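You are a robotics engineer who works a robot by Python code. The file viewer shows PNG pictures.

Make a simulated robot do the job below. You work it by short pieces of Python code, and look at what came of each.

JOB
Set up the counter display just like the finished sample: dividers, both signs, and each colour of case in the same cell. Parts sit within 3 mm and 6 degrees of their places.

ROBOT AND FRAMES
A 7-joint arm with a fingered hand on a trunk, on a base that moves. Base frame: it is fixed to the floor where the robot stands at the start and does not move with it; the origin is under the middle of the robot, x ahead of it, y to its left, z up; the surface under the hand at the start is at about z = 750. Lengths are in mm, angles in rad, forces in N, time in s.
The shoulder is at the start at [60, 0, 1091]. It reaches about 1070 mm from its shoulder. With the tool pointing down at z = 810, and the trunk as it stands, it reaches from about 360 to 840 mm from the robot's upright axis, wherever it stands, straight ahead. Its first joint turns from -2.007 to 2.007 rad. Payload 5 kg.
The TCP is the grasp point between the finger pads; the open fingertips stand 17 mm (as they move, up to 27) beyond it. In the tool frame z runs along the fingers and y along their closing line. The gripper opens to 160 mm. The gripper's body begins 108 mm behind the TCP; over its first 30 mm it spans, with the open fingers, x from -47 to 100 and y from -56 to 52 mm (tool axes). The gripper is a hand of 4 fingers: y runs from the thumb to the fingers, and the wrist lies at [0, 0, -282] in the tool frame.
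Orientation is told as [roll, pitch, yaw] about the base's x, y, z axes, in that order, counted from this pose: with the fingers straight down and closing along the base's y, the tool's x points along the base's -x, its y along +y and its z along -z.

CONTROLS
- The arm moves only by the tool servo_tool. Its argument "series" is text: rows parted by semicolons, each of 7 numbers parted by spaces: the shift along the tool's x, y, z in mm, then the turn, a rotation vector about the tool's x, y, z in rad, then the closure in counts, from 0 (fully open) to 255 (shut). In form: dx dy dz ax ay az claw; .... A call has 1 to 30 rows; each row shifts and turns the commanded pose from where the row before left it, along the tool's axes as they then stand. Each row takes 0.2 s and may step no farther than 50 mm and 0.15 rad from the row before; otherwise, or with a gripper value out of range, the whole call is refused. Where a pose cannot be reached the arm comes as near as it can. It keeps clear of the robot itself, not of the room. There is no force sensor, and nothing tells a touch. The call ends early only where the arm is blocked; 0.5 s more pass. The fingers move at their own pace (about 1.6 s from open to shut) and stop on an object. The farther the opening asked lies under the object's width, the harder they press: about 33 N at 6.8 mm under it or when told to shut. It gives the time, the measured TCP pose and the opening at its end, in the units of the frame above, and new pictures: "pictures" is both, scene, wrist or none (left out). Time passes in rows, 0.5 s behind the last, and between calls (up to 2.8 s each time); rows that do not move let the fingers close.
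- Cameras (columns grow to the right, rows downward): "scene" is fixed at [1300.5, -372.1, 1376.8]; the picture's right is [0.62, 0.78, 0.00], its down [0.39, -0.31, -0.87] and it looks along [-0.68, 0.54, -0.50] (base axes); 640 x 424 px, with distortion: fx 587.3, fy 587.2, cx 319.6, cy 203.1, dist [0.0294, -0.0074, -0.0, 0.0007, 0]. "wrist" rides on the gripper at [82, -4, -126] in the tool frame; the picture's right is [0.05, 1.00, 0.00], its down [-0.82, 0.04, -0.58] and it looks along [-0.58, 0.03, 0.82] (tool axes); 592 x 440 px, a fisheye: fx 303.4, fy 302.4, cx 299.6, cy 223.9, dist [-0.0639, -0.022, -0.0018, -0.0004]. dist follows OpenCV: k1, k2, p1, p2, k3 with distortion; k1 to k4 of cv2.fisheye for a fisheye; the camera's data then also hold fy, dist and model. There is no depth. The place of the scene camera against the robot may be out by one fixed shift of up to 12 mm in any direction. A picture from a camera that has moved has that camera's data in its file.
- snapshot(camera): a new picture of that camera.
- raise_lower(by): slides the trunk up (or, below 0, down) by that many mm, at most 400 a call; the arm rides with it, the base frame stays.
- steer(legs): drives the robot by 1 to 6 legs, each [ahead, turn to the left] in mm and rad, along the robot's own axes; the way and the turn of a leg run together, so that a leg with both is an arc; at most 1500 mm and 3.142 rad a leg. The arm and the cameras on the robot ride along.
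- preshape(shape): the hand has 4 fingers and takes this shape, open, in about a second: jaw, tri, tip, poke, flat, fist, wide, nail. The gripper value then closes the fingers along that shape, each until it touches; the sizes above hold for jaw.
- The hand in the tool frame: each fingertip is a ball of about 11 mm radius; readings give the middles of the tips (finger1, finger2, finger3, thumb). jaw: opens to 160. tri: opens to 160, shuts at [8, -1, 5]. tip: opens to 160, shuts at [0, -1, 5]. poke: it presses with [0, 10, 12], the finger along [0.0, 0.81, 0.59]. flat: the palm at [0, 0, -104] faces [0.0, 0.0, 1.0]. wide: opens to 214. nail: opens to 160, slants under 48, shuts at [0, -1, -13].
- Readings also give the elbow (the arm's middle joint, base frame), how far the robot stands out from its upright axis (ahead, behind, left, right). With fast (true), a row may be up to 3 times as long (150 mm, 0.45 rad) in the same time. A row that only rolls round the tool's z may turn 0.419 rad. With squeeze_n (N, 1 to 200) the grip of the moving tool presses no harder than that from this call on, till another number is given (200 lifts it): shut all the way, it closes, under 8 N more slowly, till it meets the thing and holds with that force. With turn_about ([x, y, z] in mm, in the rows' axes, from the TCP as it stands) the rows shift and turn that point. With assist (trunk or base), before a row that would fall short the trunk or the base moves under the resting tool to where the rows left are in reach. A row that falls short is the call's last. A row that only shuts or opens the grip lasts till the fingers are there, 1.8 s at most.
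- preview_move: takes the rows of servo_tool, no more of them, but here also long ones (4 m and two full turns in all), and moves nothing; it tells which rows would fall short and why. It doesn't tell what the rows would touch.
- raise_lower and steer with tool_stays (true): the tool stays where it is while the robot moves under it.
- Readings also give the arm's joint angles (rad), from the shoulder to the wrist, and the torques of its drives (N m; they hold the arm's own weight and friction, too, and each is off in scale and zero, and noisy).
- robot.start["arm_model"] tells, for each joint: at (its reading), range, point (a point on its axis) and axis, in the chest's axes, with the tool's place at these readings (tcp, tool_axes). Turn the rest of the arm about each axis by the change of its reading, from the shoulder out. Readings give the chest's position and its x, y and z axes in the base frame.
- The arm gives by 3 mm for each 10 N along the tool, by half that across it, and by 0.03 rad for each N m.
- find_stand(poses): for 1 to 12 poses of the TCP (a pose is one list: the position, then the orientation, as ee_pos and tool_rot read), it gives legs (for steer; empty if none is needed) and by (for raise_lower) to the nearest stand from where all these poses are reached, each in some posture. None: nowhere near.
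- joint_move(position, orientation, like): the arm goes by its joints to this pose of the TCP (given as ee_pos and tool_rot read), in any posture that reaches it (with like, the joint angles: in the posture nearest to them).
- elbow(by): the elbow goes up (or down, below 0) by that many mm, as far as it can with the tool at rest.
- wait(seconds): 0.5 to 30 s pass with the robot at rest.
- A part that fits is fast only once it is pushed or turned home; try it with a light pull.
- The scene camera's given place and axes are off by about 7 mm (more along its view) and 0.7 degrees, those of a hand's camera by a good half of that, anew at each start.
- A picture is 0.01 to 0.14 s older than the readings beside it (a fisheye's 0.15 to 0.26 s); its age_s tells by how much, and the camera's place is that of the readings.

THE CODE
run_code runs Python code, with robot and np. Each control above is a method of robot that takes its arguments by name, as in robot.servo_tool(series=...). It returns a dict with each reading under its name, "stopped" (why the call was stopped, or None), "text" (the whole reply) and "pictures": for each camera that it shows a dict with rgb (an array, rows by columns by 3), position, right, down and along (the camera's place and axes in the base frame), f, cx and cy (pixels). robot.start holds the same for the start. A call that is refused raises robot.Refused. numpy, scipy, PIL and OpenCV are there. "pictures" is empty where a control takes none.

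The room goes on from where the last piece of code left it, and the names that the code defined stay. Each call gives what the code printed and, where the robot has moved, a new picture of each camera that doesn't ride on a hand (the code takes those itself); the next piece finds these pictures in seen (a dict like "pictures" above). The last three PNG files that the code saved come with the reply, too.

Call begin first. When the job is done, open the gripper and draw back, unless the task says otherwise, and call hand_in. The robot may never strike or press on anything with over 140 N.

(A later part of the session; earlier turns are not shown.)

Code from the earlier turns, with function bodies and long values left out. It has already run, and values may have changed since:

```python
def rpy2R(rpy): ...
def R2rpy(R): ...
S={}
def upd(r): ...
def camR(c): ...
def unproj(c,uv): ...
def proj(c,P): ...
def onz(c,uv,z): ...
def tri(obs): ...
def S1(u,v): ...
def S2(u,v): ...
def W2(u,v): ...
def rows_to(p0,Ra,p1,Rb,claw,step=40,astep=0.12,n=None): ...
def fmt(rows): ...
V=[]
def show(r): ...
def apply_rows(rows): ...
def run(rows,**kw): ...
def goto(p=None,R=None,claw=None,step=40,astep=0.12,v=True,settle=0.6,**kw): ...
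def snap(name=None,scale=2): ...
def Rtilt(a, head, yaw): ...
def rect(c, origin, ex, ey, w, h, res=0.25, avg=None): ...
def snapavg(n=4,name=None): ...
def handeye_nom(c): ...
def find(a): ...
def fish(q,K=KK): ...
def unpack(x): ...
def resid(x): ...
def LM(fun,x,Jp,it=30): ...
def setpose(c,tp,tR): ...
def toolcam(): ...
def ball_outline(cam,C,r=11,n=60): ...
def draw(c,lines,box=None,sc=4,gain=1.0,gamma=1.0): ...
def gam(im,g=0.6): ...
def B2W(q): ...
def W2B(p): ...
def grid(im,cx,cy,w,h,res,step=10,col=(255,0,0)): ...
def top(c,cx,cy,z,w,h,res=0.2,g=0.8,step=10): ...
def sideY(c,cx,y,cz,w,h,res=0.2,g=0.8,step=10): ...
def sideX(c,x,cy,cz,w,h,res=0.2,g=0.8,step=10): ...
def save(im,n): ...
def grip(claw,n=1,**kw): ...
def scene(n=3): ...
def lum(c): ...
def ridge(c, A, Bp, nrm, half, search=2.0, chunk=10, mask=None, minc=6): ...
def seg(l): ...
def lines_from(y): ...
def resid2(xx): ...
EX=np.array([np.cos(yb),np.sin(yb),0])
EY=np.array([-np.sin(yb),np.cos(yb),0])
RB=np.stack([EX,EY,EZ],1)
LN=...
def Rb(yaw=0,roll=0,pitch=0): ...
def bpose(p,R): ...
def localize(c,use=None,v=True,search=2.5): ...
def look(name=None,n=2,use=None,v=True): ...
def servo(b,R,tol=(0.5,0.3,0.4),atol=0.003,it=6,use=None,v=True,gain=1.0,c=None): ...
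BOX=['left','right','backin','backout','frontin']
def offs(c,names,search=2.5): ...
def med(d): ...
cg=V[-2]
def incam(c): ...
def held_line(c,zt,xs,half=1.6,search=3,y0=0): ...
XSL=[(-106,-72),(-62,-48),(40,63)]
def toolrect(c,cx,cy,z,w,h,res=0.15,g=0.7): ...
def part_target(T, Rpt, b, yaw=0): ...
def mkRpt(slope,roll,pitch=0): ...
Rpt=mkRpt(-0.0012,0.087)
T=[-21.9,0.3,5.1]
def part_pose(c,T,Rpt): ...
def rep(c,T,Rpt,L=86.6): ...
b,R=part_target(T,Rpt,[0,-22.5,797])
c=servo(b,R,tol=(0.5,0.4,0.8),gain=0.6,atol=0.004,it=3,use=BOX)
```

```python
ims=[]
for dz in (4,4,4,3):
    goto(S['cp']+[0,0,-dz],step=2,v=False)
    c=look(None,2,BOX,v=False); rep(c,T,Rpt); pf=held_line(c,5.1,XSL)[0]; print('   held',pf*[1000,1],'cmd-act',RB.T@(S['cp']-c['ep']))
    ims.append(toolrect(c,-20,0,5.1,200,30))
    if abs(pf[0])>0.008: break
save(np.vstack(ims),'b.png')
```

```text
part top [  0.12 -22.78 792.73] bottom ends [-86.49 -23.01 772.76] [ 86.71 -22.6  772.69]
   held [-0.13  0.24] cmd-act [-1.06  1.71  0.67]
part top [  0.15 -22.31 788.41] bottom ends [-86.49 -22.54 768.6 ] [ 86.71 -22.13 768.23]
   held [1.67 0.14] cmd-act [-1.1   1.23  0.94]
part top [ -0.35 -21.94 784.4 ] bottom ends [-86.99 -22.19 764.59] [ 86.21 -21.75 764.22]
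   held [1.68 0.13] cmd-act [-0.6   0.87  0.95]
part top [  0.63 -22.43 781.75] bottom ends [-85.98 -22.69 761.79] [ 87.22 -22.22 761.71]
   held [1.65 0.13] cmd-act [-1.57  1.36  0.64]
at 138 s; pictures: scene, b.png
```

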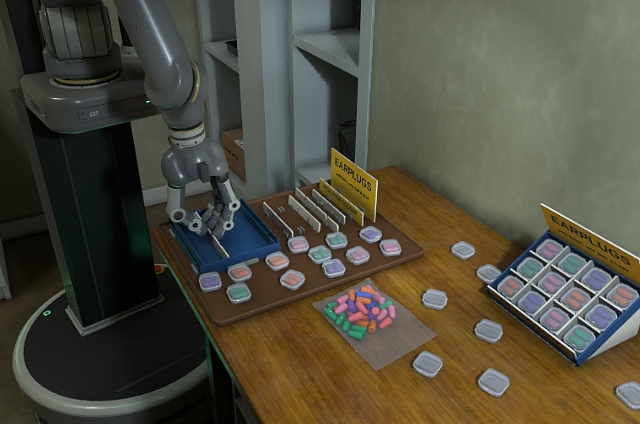

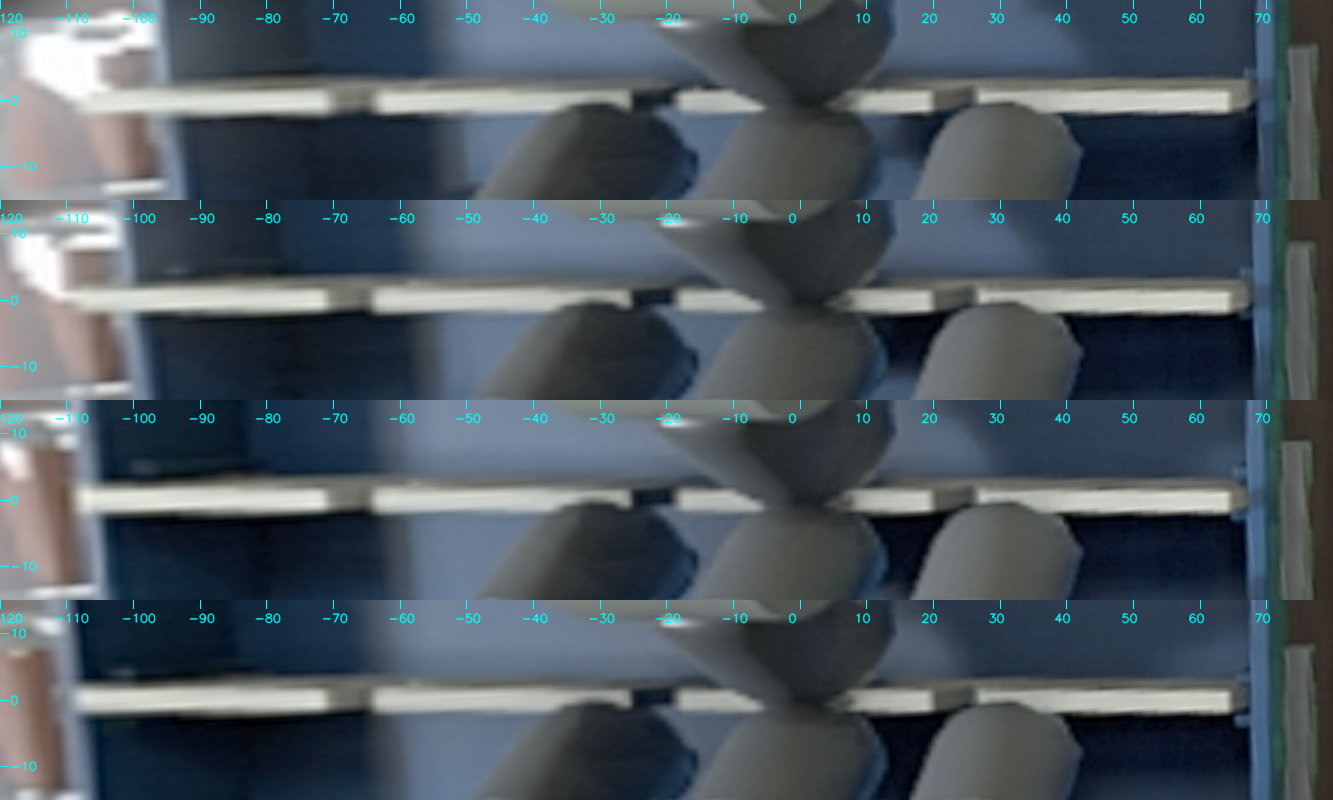

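```python
goto(S['cp']+[0,0,-1.3]-0.5*EX,step=2,v=False)
c=look(None,2,BOX,v=False); rep(c,T,Rpt)
r=grip(238); print(r['opening'])
goto(S['cp']+[0,0,25],step=6,v=False)
c=look('a.png',3,BOX)
save(np.vstack([top(c,0,-22.5,780.5,200,40,0.15)]),'b.png')
LN['LF']=('x',-22.5,780.5,-84,84,1.6); print(offs(c,['LF']))
```

```text
part top [ -0.29 -21.93 780.02] bottom ends [-86.93 -22.19 760.18] [ 86.27 -21.72 759.86]
9.4
loc [-22.84 -23.08 810.81] ang mrad [85.7  0.7  1.4] sig [0.07 0.09 0.14] mad 0.08 {'left': 15, 'right': 4, 'backin': 7, 'backout': 6, 'frontin': 10} d [ 0.51 -0.74 -0.99]
{'LF': [(-79, 0.5), (-71, 0.5), (-63, 0.5), (-54, 0.6), (-46, 0.3), (-37, 0.5), (-29, 0.4), (-21, 0.4), (-12, 0.4), (4, 0.7), (12, 0.3), (20, 0.4), (29, 0.6), (37, 0.2), (46, 0.5), (54, 0.7), (62, 0.3)]}
at 142 s; pictures: scene, a.png, b.png
```

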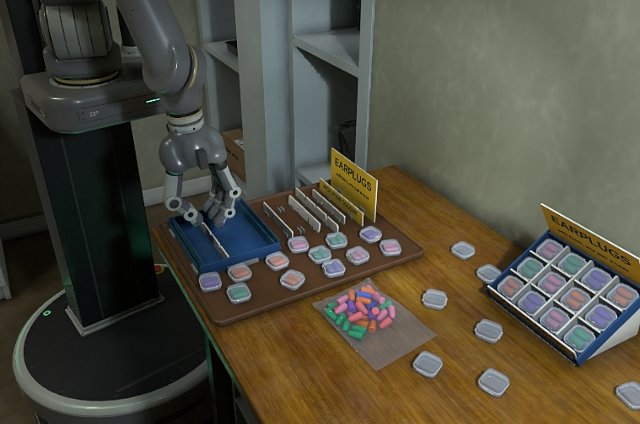

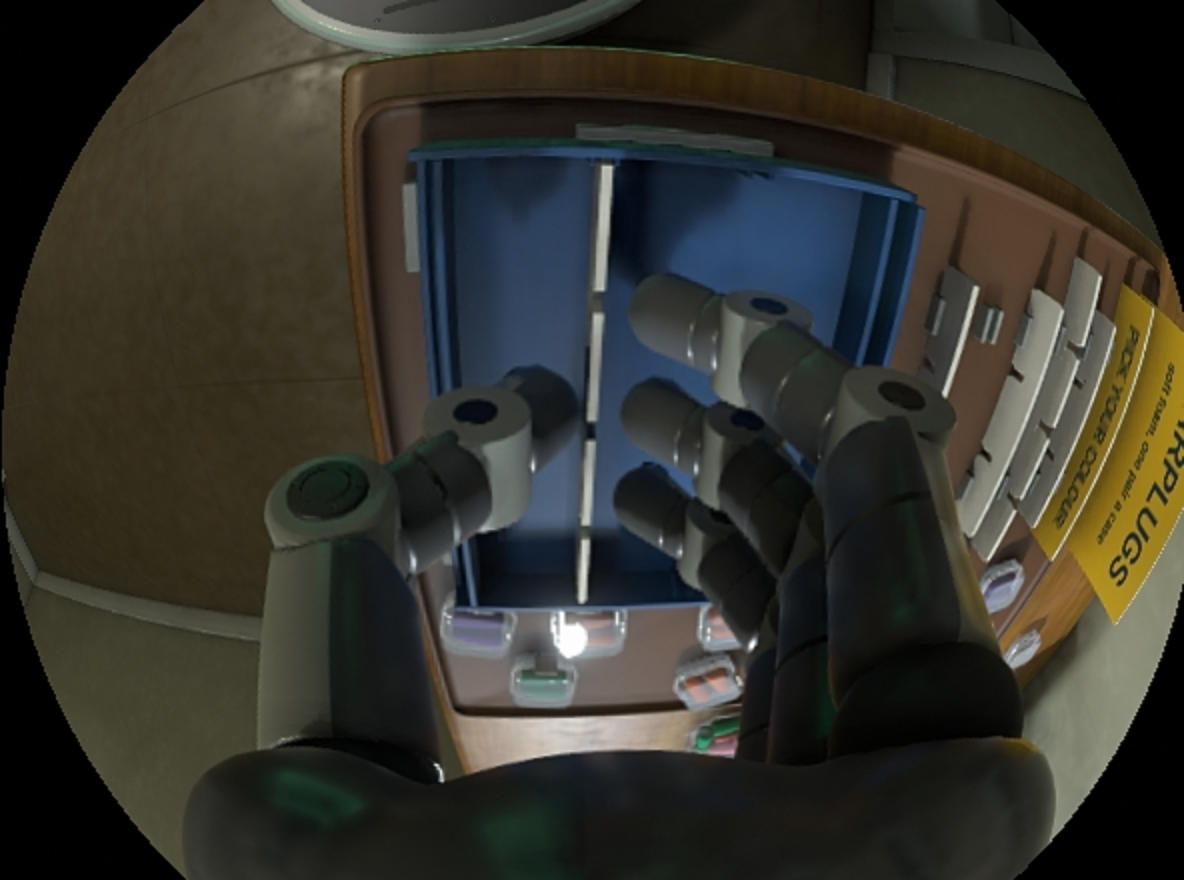

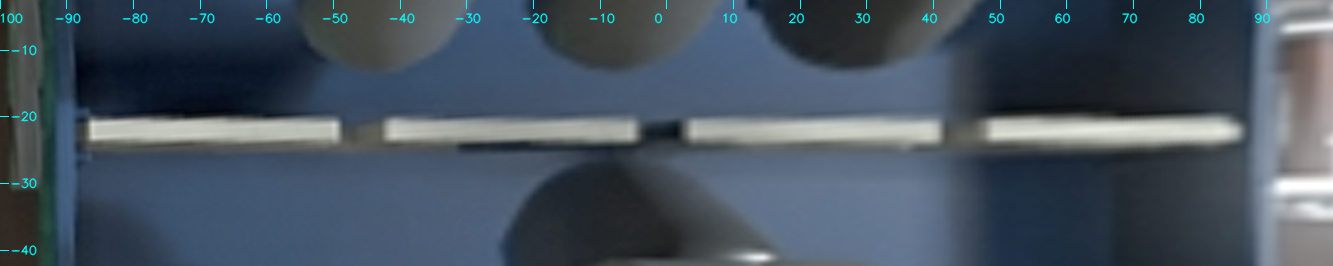

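```python
del LN['L1']; LN['LF']=('x',-22.0,780.5,-84,84,1.6)
goto(B2W([-22,-23,835]),v=False,settle=0)
grip(246)
Rg=Rb(0,0.085)
goto(B2W([-22,201.5,835]),Rg,step=25,v=False,settle=0)
goto(B2W([-22,201.5,797]),Rg,step=12)
U=BOX+['ss','bs','L2']
c=servo([-22,200.7,793],Rg,tol=(1,0.4,1),gain=0.7,atol=0.006,it=4,use=U)
print(med(offs(c,['S1','S2','L2','S3'],4)))
ims=[]
for z in (788,785.5,783.5,782.3):
    e=B2W([-22,200.7,z])-c['ep']; e=e-EX*(e@EX)-0.4*EY*(e@EY)
    goto(S['cp']+e,step=2,v=False)
    c=look(None,2,BOX+['ss','bs'],v=False); m=med(offs(c,['S2','L2','S3'],4.5))
    print(W2B(c['ep']),c['sig'],'cmd',W2B(S['cp']),m,S['r']['opening'])
save(draw(c,[],(200,60,420,330),4,gamma=0.6),'a.png')
```

```text
at [476.  272.3 797.5] [0.085, 0.0, -0.158] err [ 0.02 -0.22  0.5 ] aerr [0.0, 0.0, 0.001] open 6.2 q7 -0.759
  servo err [-0.69 -0.32 -3.38] mrad [-0.1 -0.4 -1.1] sig [0.17 0.06 0.08]
  servo err [-0.1   0.39 -0.96] mrad [-0.  -0.1 -1. ] sig [0.16 0.06 0.09]
{'S1': 0.3, 'S2': 2.1, 'L2': 0.0, 'S3': 0.0}
[-21.95 200.7  788.32] [0.19 0.1  0.08] cmd [-22.48 201.51 788.67] {'S2': -0.7, 'L2': 0.0, 'S3': -0.1} 6.2
[-22.37 200.32 785.7 ] [0.19 0.11 0.09] cmd [-22.48 201.5  785.85] {'S2': -2.0, 'L2': 0.0, 'S3': -0.1} 6.2
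[-22.12 201.03 783.39] [0.2  0.1  0.09] cmd [-22.48 201.73 783.65] {'S2': -2.7, 'L2': -0.1, 'S3': 0.4} 5.6
[-21.67 200.92 782.82] [0.2  0.11 0.08] cmd [-22.48 201.53 782.55] {'S2': -2.7, 'L2': -0.1, 'S3': 1.05} 5.6
at 155 s; pictures: scene, a.png
```

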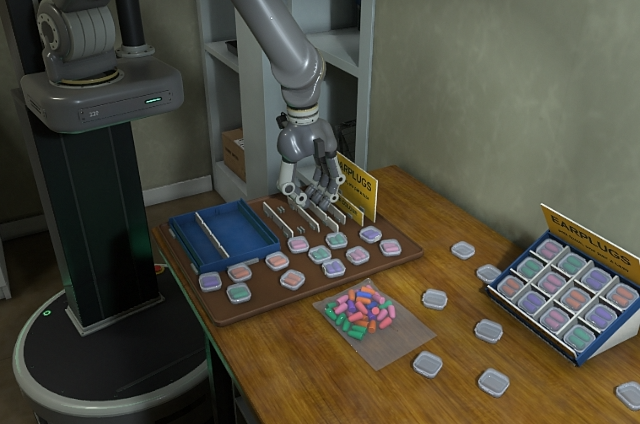

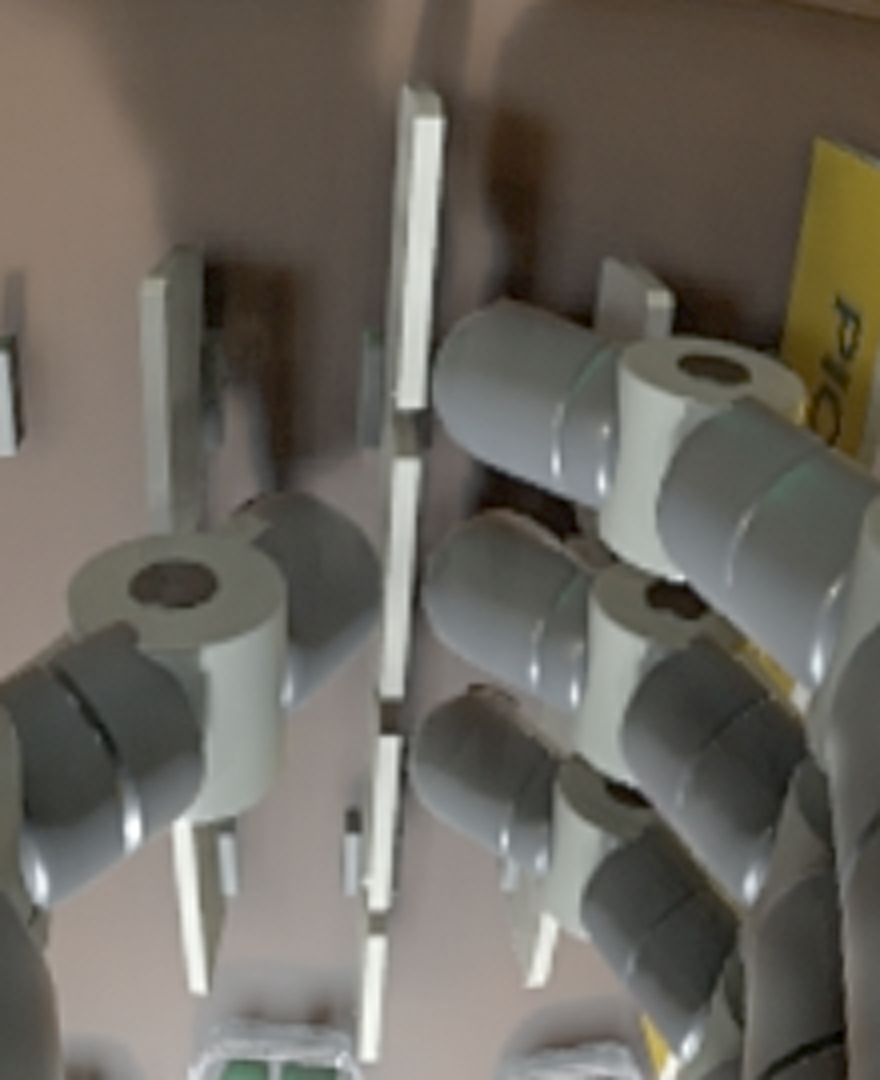

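```python
goto(S['cp']+0.5*EY+[0,0,-0.3],v=False)
r=grip(255,squeeze_n=12); print(r['opening'],r['fingertips'])
cg=look(None,2,BOX+['ss','bs']); zt=(cg['eR'].T@(B2W([-22,201.3,777.55])-cg['ep'])); print('top in tool',zt); zt=zt[2]
goto(S['cp']+[0,0,10],step=3,v=False,settle=0); goto(S['cp']+[0,0,25],step=10,v=False)
c=look(None,3,BOX+['ss','bs'])
for cc in (cg,c): print(held_line(cc,zt,XSL)[0]*[1000,1])
save(np.vstack([toolrect(cg,-20,0,zt,200,30),toolrect(c,-20,0,zt,200,30),toolrect(c,-20,0,zt+20,200,30)]),'b.png')
```

```text
0.1 [[29.7, 8.6, 6.5], [-0.2, 8.6, 6.2], [-30.4, 9.8, 5.9], [-0.6, -12.3, 4.2]]
loc [-21.68 201.1  782.44] ang mrad [85.7  1.   2.3] sig [0.2  0.11 0.08] mad 0.13 {'left': 3, 'right': 6, 'backout': 13, 'ss': 5, 'bs': 4} d [ 1.   -0.38 -0.16]
top in tool [ 0.31 -0.22  4.89]
loc [-22.84 201.38 816.78] ang mrad [85.6  2.7  2.1] sig [0.18 0.1  0.1 ] mad 0.12 {'left': 8, 'right': 5, 'backin': 5, 'backout': 18, 'ss': 5, 'bs': 5} d [-0.88 -0.62 -1.22]
[-4.9  -0.45]
[-5.08 -0.48]
at 160 s; pictures: scene, b.png
```

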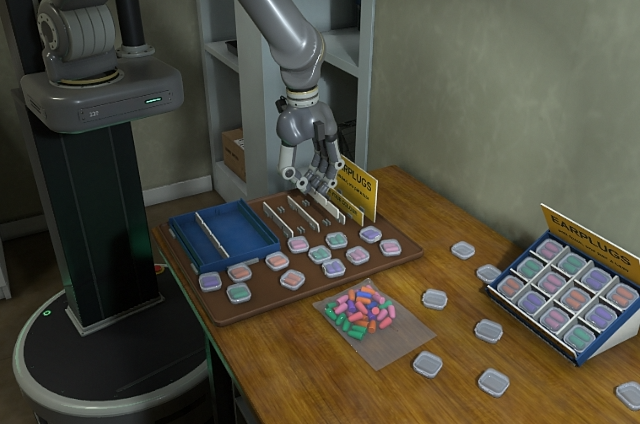

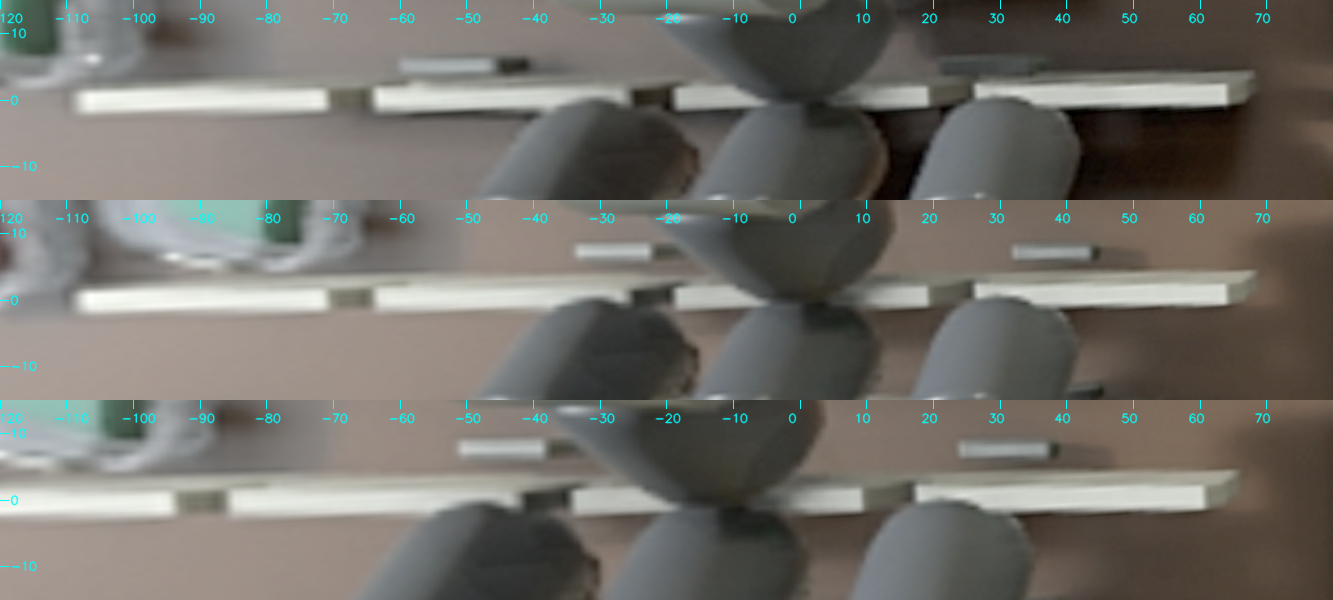

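```python
del LN['L2']; LN['S2']=('x',169.6,777.4,-62,62,1.6)
T=[-22.3,-0.48+0.11,4.9]; Rpt=mkRpt(-0.005,0.098)
U=BOX+['LF']
goto(B2W([-22,195,838]),v=False,settle=0)
b,R=part_target(T,Rpt,[0,22.5,830]); goto(B2W(b),R,step=20,v=False,settle=0)
b,R=part_target(T,Rpt,[0,22.5,805]); goto(B2W(b),R,step=10,v=False)
b,R=part_target(T,Rpt,[0,22.5,803])
c=servo(b,R,tol=(0.7,0.6,1.0),gain=0.6,atol=0.007,it=4,use=U); rep(c,T,Rpt); print(held_line(c,zt,XSL)[0]*[1000,1])
goto(S['cp']+[0,0,-5.5],step=3,v=False)
b,R=part_target(T,Rpt,[0,22.5,797.5])
c=servo(b,R,tol=(0.5,0.35,0.8),gain=0.5,atol=0.004,it=6,use=U); rep(c,T,Rpt)
save(np.vstack([toolrect(c,-20,0,zt,200,40),toolrect(c,-20,0,25,200,40)]),'b.png')
```

```text
servo err [-0.49  1.47 -1.12] mrad [ 8.5 -0.4 -5.8] sig [0.07 0.07 0.13]
  servo err [-0.71  1.15 -0.89] mrad [-1.3  4.5 -4.9] sig [0.07 0.08 0.14]
  servo err [-0.22 -0.43 -0.76] mrad [-4.5 -1.1  3.5] sig [0.07 0.07 0.14]
part top [  0.22  22.88 803.73] bottom ends [-86.4   23.27 783.83] [ 86.79  22.67 783.63]
[-2.12 -0.6 ]
  servo err [-0.16 -0.25 -0.29] mrad [-4.5 -0.9  3.5] sig [0.07 0.07 0.14]
  servo err [-0.13 -0.22 -0.37] mrad [-4.5 -0.8  3.4] sig [0.07 0.07 0.14]
  servo err [-0.14 -0.23 -0.35] mrad [-4.5 -0.8  3.4] sig [0.07 0.07 0.15]
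  servo err [ 0.43 -0.54 -0.31] mrad [ 6.6 -2.9 -5.5] sig [0.07 0.07 0.14]
  servo err [ 0.45  0.07 -0.01] mrad [2.6 3.4 0.1] sig [0.06 0.07 0.13]
part top [ -0.44  22.42 797.58] bottom ends [-86.97  22.38 777.29] [ 86.23  22.35 777.88]
at 174 s; pictures: scene, b.png
```

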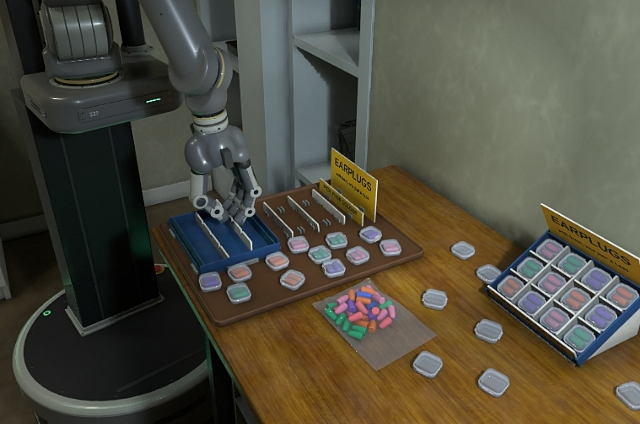

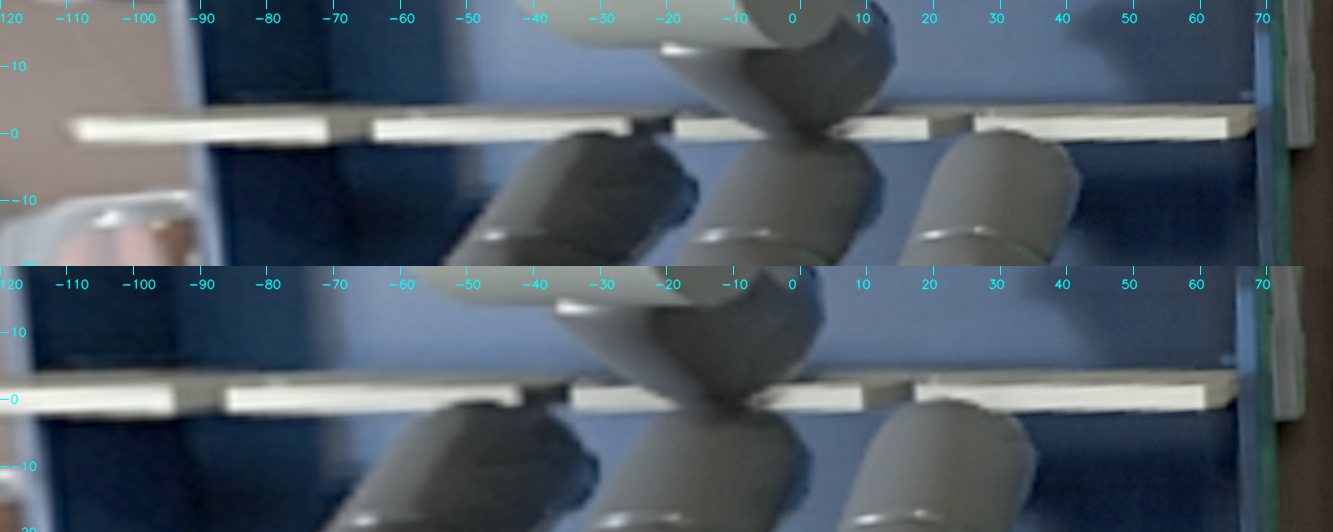

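```python
pf=held_line(c,zt,XSL)[0]; T=[-22.3,np.polyval(pf,-22.3),4.9]; Rpt=mkRpt(pf[0],0.098); rep(c,T,Rpt)
ims=[]
for z in (793.5,789.5,785.5,781.5):
    p_,_=part_pose(c,T,Rpt); e=np.array([-0.3,22.5,z])-p_; e[:2]*=0.5
    goto(S['cp']+RB@e,step=2,v=False)
    c=look(None,2,U,v=False); rep(c,T,Rpt); pf2=held_line(c,zt,XSL)[0]; print('   held',pf2*[1000,1],'cmd-act',RB.T@(S['cp']-c['ep']))
    ims.append(toolrect(c,-20,0,zt,200,30))
    if abs(pf2[0]-pf[0])>0.008: break
save(np.vstack(ims),'b.png')
```

```text
part top [ -0.44  22.23 797.57] bottom ends [-86.97  22.42 777.3 ] [ 86.22  21.94 777.84]
part top [  0.25  23.06 793.6 ] bottom ends [-86.3   23.22 773.38] [ 86.9   22.8  773.82]
   held [ 4.14 -0.73] cmd-act [-0.89  0.33  0.01]
part top [ -0.22  22.5  788.88] bottom ends [-86.77  22.57 768.65] [ 86.43  22.33 769.11]
   held [ 2.86 -0.73] cmd-act [-0.69  0.63  0.63]
part top [ -0.12  22.69 785.42] bottom ends [-86.67  22.76 765.21] [ 86.53  22.5  765.62]
   held [ 4.49 -0.75] cmd-act [-0.84  0.45  0.71]
part top [  0.47  22.56 782.5 ] bottom ends [-86.08  22.61 762.29] [ 87.12  22.39 762.71]
   held [-0.92 -0.7 ] cmd-act [-1.52  0.49 -0.29]
at 179 s; pictures: scene, b.png
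```

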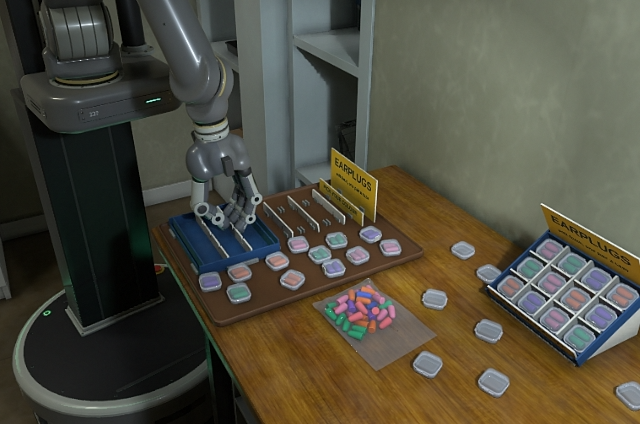

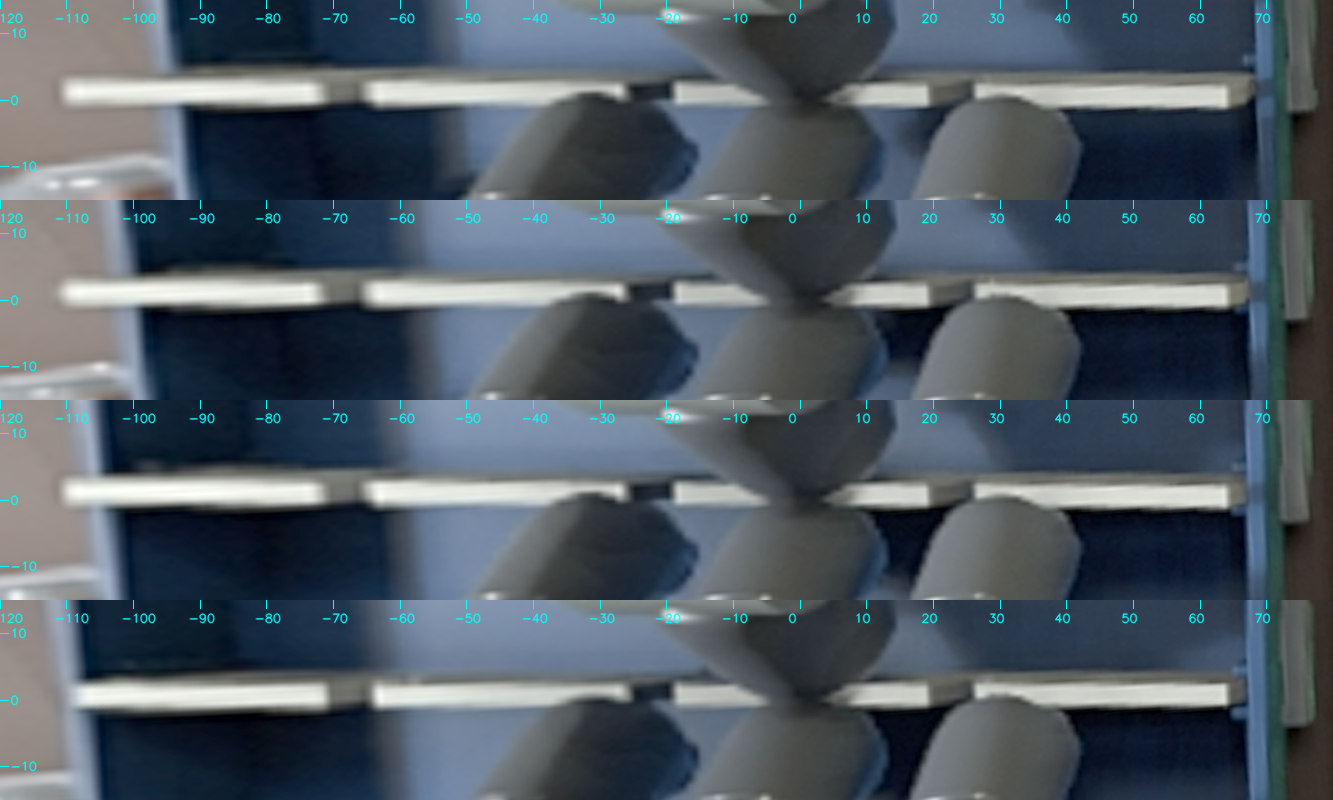

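```python
goto(S['cp']+[0,0,-1.6]-0.6*EX,step=2,v=False)
c=look(None,2,U,v=False); rep(c,T,Rpt)
r=grip(238)
goto(S['cp']+[0,0,25],step=6,v=False,settle=0)
grip(150)
goto(B2W([20,0,830]),Rb(),v=False)
c1=look('a.png',3,BOX)
goto(B2W([-20,0,830]),Rb(-np.pi/2),v=False)
c2=look(None,3,BOX)
save(np.vstack([top(c1,0,0,780.5,200,70,0.15),top(c2,0,0,780.5,200,70,0.15)]),'b.png')
LN['LB']=('x',22.5,780.5,-84,84,1.6)
for c in (c1,c2): print(offs(c,['LF','LB']))
```

```text
part top [  0.48  22.66 780.48] bottom ends [-86.07  22.71 760.28] [ 87.12  22.5  760.68]
loc [ 20.65   0.39 828.91] ang mrad [ 3.  -3.   5.6] sig [0.11 0.1  0.11] mad 0.08 {'left': 9, 'right': 8, 'backin': 13, 'backout': 6, 'frontin': 14} d [0.84 0.03 1.11]
loc [-18.59  -0.64 829.75] ang mrad [   -1.1    -1.9 -1564.7] sig [0.12 0.06 0.13] mad 0.09 {'left': 9, 'right': 6, 'backin': 21, 'backout': 21, 'frontin': 10} d [0.32 0.03 0.25]
{'LF': [(-79, -0.1), (-71, -0.1), (-63, -0.1), (-54, -0.2), (-46, -0.1), (-37, -0.3), (-29, -0.4), (-21, -0.4), (-12, -0.2), (-4, -0.3), (4, -0.3), (12, -0.3), (20, -0.4), (29, -0.5), (37, -0.6), (46, -0.7), (54, -0.7), (62, -0.8), (71, -0.8), (79, -0.8)], 'LB': [(-79, 1.1), (-71, 1.0), (-63, 0.9), (-54, 0.8), (-46, 0.7), (-37, 0.7), (-29, 0.6), (-21, 0.5), (-12, 0.5), (-4, 0.4), (4, 0.3), (12, 0.3), (20, 0.3), (29, 0.2), (37, 0.1), (46, -0.1), (54, 0.0), (62, -0.1), (71, -0.1), (79, -0.3)]}
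{'LF': [(-63, -0.1), (-54, -0.0), (-46, 0.3), (-37, -0.0), (-29, -0.1), (-21, -0.2), (-12, -0.3), (-4, -0.2), (4, 0.1), (12, -0.4), (20, -0.1), (29, 0.0), (54, 0.3)], 'LB': [(-79, 0.8), (-71, 0.7), (-37, 0.7), (-29, 0.6), (-21, 0.6), (-12, 0.4), (-4, 0.5), (4, 0.3), (12, 0.3), (20, 0.2), (29, 0.3), (54, 0.2), (79, -0.1)]}
at 190 s; pictures: scene, a.png, b.png
```

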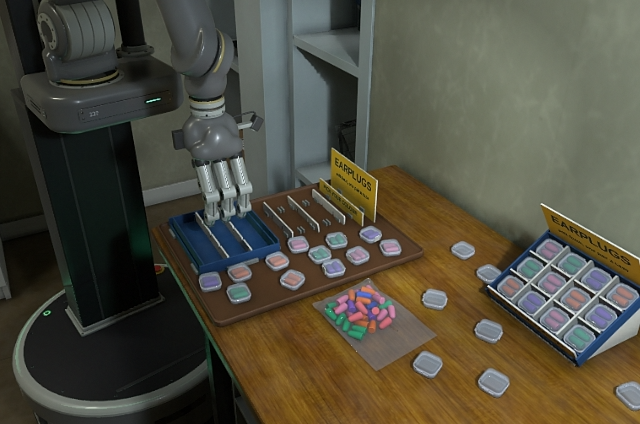

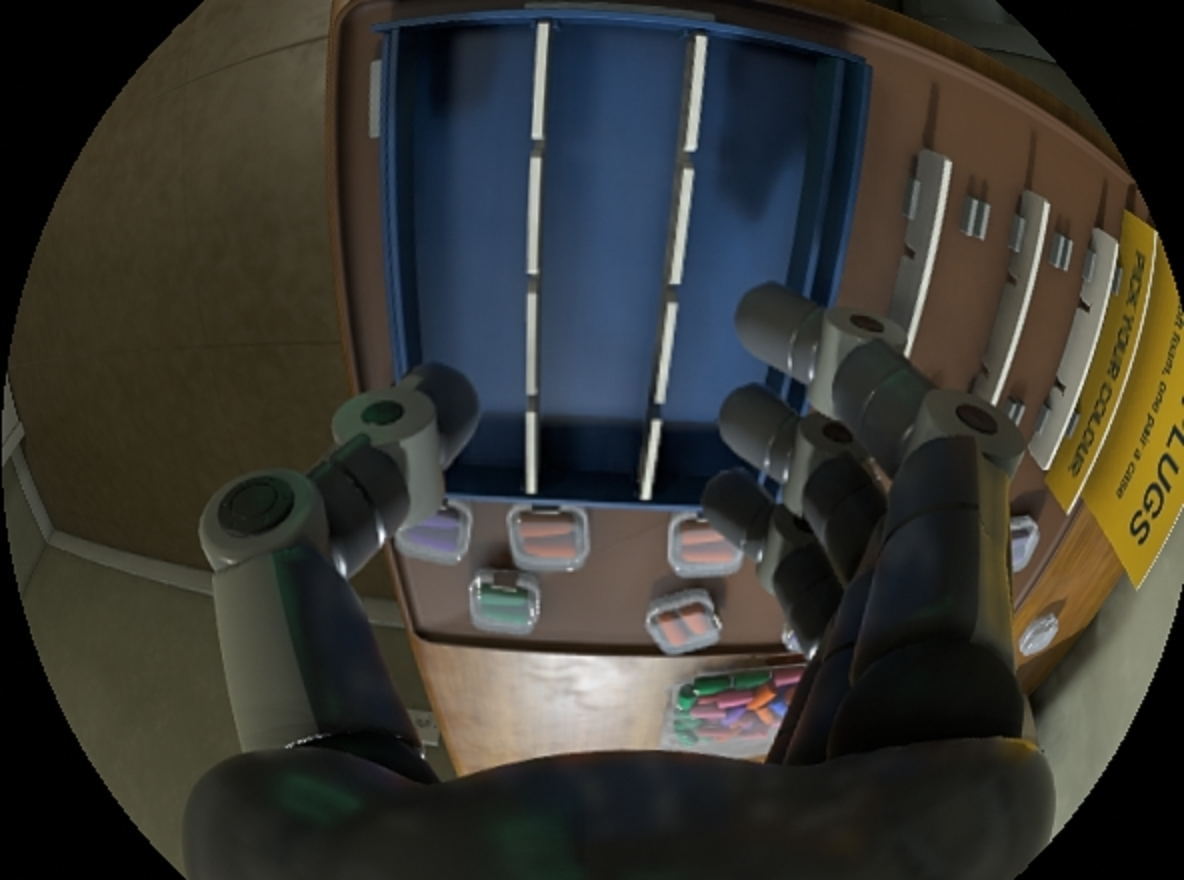

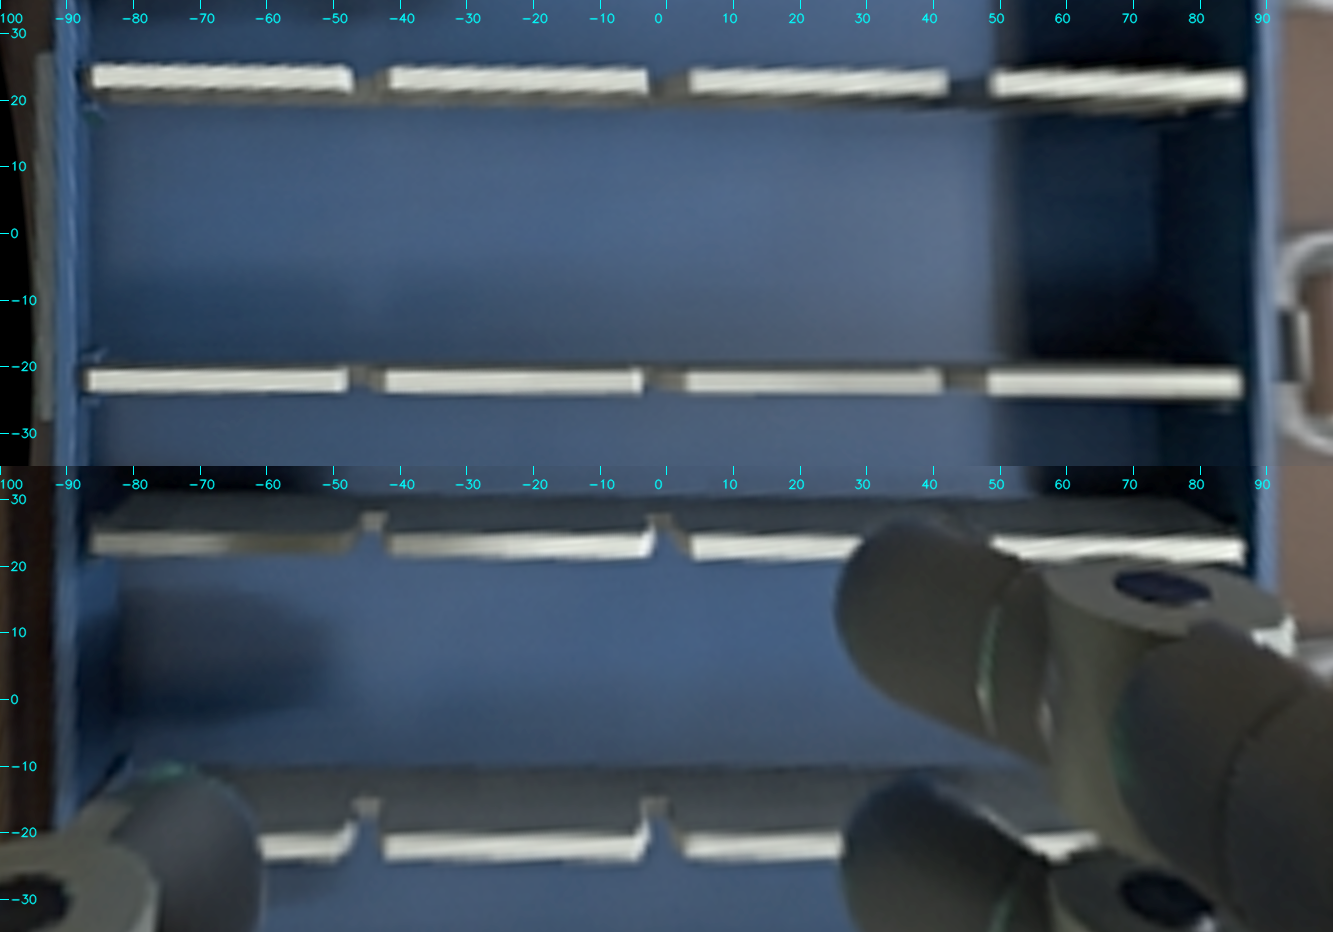

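```python
LN['LF']=('x',-22.15,780.5,-84,84,1.6); LN['LB']=('x',22.85,780.5,-84,84,1.6)
goto(B2W([0,60,860]),Rb(0,0.085),v=False,settle=0)
upd(robot.preshape(shape='tip')); S['claw']=0
r=grip(243); print(r['opening'],r['fingertips'])
Rg=Rb(0,0.085)
goto(B2W([0,114,830]),Rg,step=20,v=False,settle=0)
goto(B2W([0,114,800]),Rg,step=12)
U=BOX+['ss','bs']
c=look('a.png',3,U); print(offs(c,['S1'],4))
save(top(c,0,114,777.5,200,40,0.15),'b.png')
```

```text
7.2 [[29.9, 120.4, -11.0], [-0.2, 14.5, 6.3], [-30.4, 122.6, -11.8], [-0.4, -16.0, 4.2]]
at [484.2 184.2 799.8] [0.083, 0.002, -0.158] err [ 0.32  1.56 -0.2 ] aerr [-0.002, 0.002, 0.001] open 7.2 q7 -0.962
loc [  0.26 114.28 799.84] ang mrad [85.2  2.5  1.6] sig [0.1  0.07 0.07] mad 0.1 {'left': 13, 'right': 2, 'backin': 6, 'backout': 15, 'frontin': 16, 'ss': 6, 'bs': 14} d [ 0.19 -1.31  0.04]
{'S1': [(-57, 0.6), (-49, 0.6), (-41, 0.7), (-33, 0.7), (-24, 0.6), (-16, 0.7), (-8, 0.6), (0, 0.7), (8, 0.7), (16, 0.7), (24, 0.7), (33, 0.8), (41, 0.6), (49, 0.8)]}
at 201 s; pictures: scene, a.png, b.png
```

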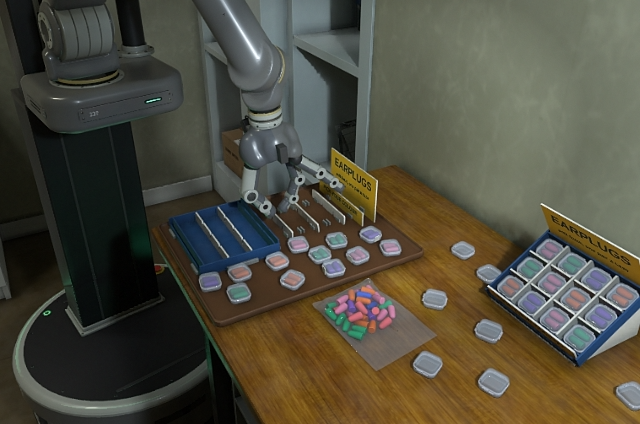

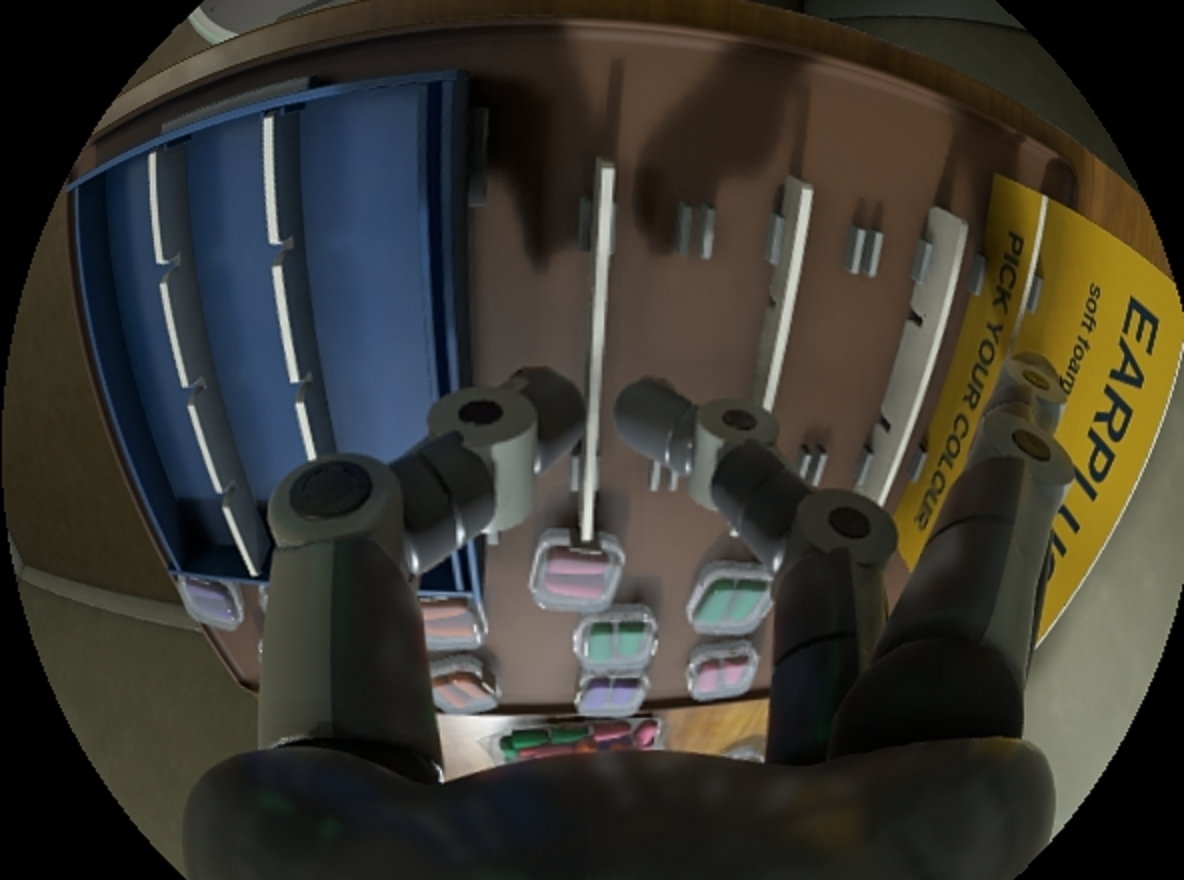

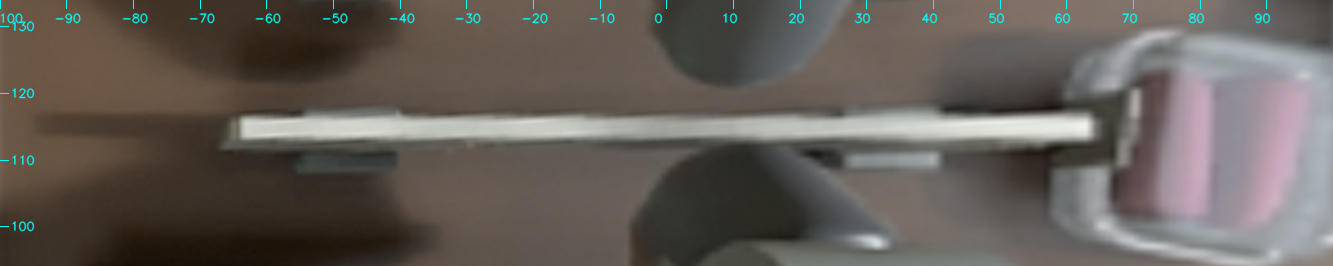

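```python
def descend(c,b,zs,use,gxy=0.6,step=3):
    for z in zs:
        e=RB.T@(B2W([b[0],b[1],z])-c['ep']); e[:2]*=gxy
        goto(S['cp']+RB@e,step=step,v=False); c=look(None,1,use,v=False); print('  at',W2B(c['ep']),'cmd-act',RB.T@(S['cp']-c['ep']))
    return c
c=descend(c,[0,114.4],[790,783,780],U)
r=grip(255,squeeze_n=15); print(r['opening'],r['fingertips'])
cg=look(None,2,U); zt=(cg['eR'].T@(B2W([0,114.6,777.55])-cg['ep'])); print('top in tool',zt); zt=zt[2]
goto(S['cp']+[0,0,10],step=3,v=False,settle=0); goto(S['cp']+[0,0,25],step=10,v=False)
c=look(None,3,U)
XSS=[(-62,-20),(12,62)]
for cc in (cg,c): print(held_line(cc,zt,XSS)[0]*[1000,1])
save(np.vstack([toolrect(cg,0,0,zt,160,30,0.12),toolrect(c,0,0,zt,160,30,0.12),toolrect(c,0,0,zt+20,160,30,0.12)]),'b.png')
```

```text
at [  0.44 113.64 789.52] cmd-act [-0.59  0.43  0.64]
  at [ -0.35 114.67 782.88] cmd-act [-0.07 -0.14  0.76]
  at [  0.51 115.27 781.48] cmd-act [-0.71 -0.9  -0.72]
0.8 [[30.5, 107.3, -1.3], [0.1, 8.9, 5.6], [-29.6, 100.4, 1.9], [0.2, -12.1, 3.1]]
loc [  0.57 114.22 779.84] ang mrad [84.8  3.3  0.2] sig [0.09 0.06 0.08] mad 0.08 {'left': 10, 'right': 3, 'backin': 5, 'backout': 15, 'frontin': 16, 'ss': 10} d [1.19 0.06 0.14]
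top in tool [0.56 0.18 2.32]
loc [  1.25 113.73 815.22] ang mrad [86.1  2.5 -0. ] sig [0.11 0.07 0.07] mad 0.1 {'left': 15, 'right': 4, 'backin': 11, 'backout': 14, 'frontin': 14, 'ss': 7, 'bs': 16} d [ 1.23 -0.23 -0.88]
[0.99 0.25]
[0.4  0.27]
at 210 s; pictures: scene, b.png
```

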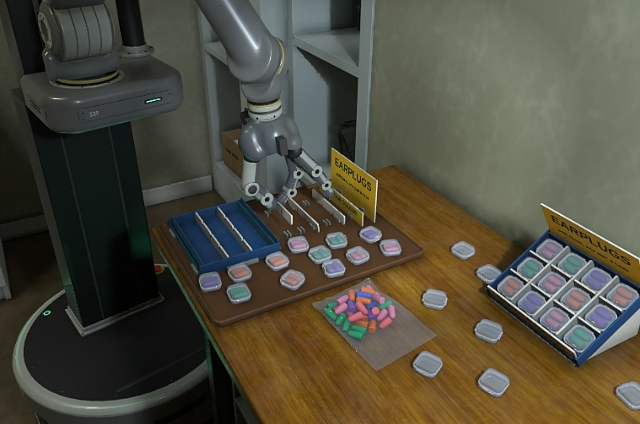

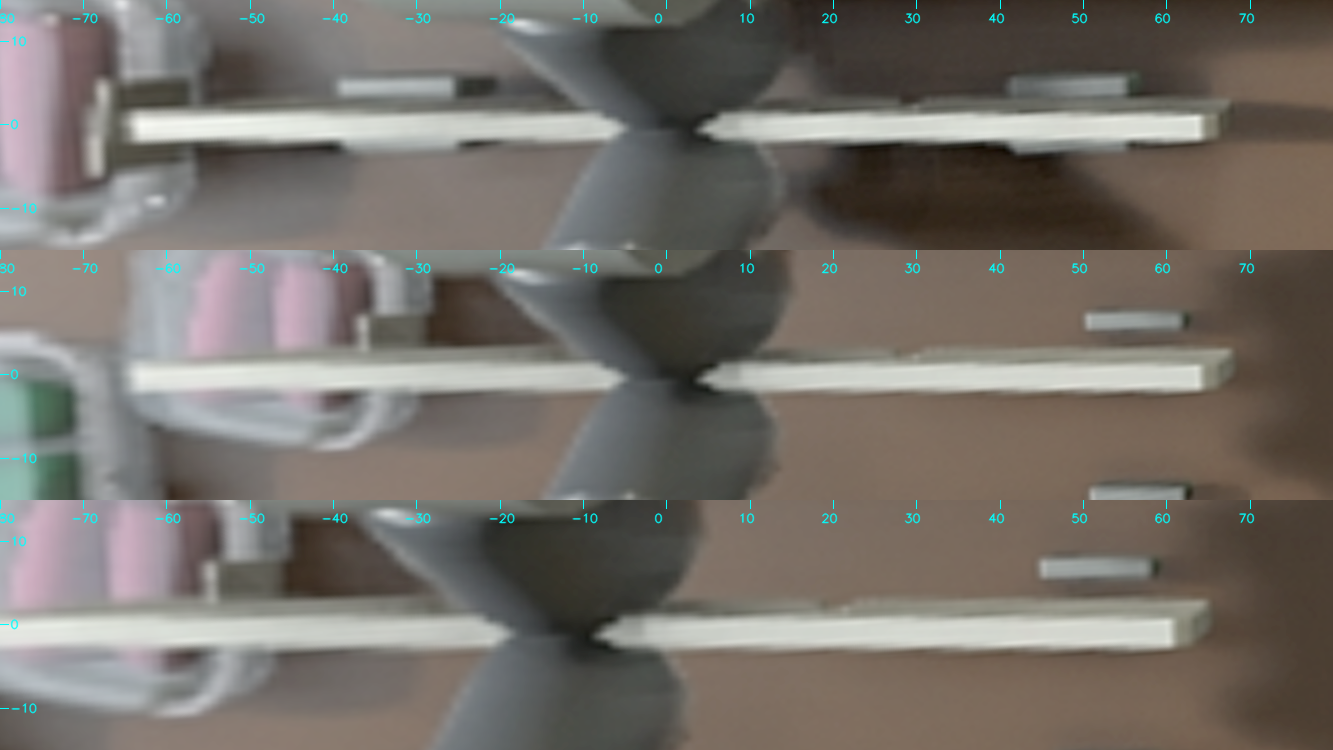

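```python
print(S['r']['fingertips'])
T=[0.05,0.27,zt]; Rpt=mkRpt(0.0004,0.088)
goto(B2W([0,100,850]),v=False,settle=0)
b,R=part_target(T,Rpt,[-44.9,0.3,845],-np.pi/2); goto(B2W(b),R,step=20,astep=0.1,v=False,settle=0)
b,R=part_target(T,Rpt,[-44.9,0.3,808],-np.pi/2); goto(B2W(b),R,step=10)
U=BOX+['LF','LB']
c=look('a.png',3,U); print(S['r']['fingertips']); print(held_line(c,zt,XSS)[0]*[1000,1]); rep(c,T,Rpt,22.5)
save(np.vstack([toolrect(c,0,0,zt,160,30,0.12),toolrect(c,0,0,zt+20,160,30,0.12)]),'b.png')
```

```text
[[30.5, 107.3, -1.3], [0.1, 8.9, 5.6], [-29.7, 99.3, 2.6], [0.2, -12.1, 3.1]]
at [422.9  76.3 812.1] [0.091, -0.003, -1.724] err [ 1.78 -1.18  1.81] aerr [-0.003, -0.003, 0.005] open 0.8 q7 0.4
loc [-43.93  -0.23 810.35] ang mrad [   -2.5   -90.3 -1563.4] sig [0.12 0.05 0.14] mad 0.13 {'left': 3, 'right': 8, 'backin': 20, 'backout': 21, 'frontin': 7, 'LF': 8, 'LB': 12} d [-0.5   0.4  -1.75]
[[30.5, 107.3, -1.3], [0.1, 8.9, 5.6], [-29.7, 99.3, 2.6], [0.2, -12.1, 3.1]]
[0.45 0.42]
part top [-43.45  -0.19 808.06] bottom ends [-43.56  22.25 788.  ] [-43.25 -22.75 788.13]
at 216 s; pictures: scene, a.png, b.png
```

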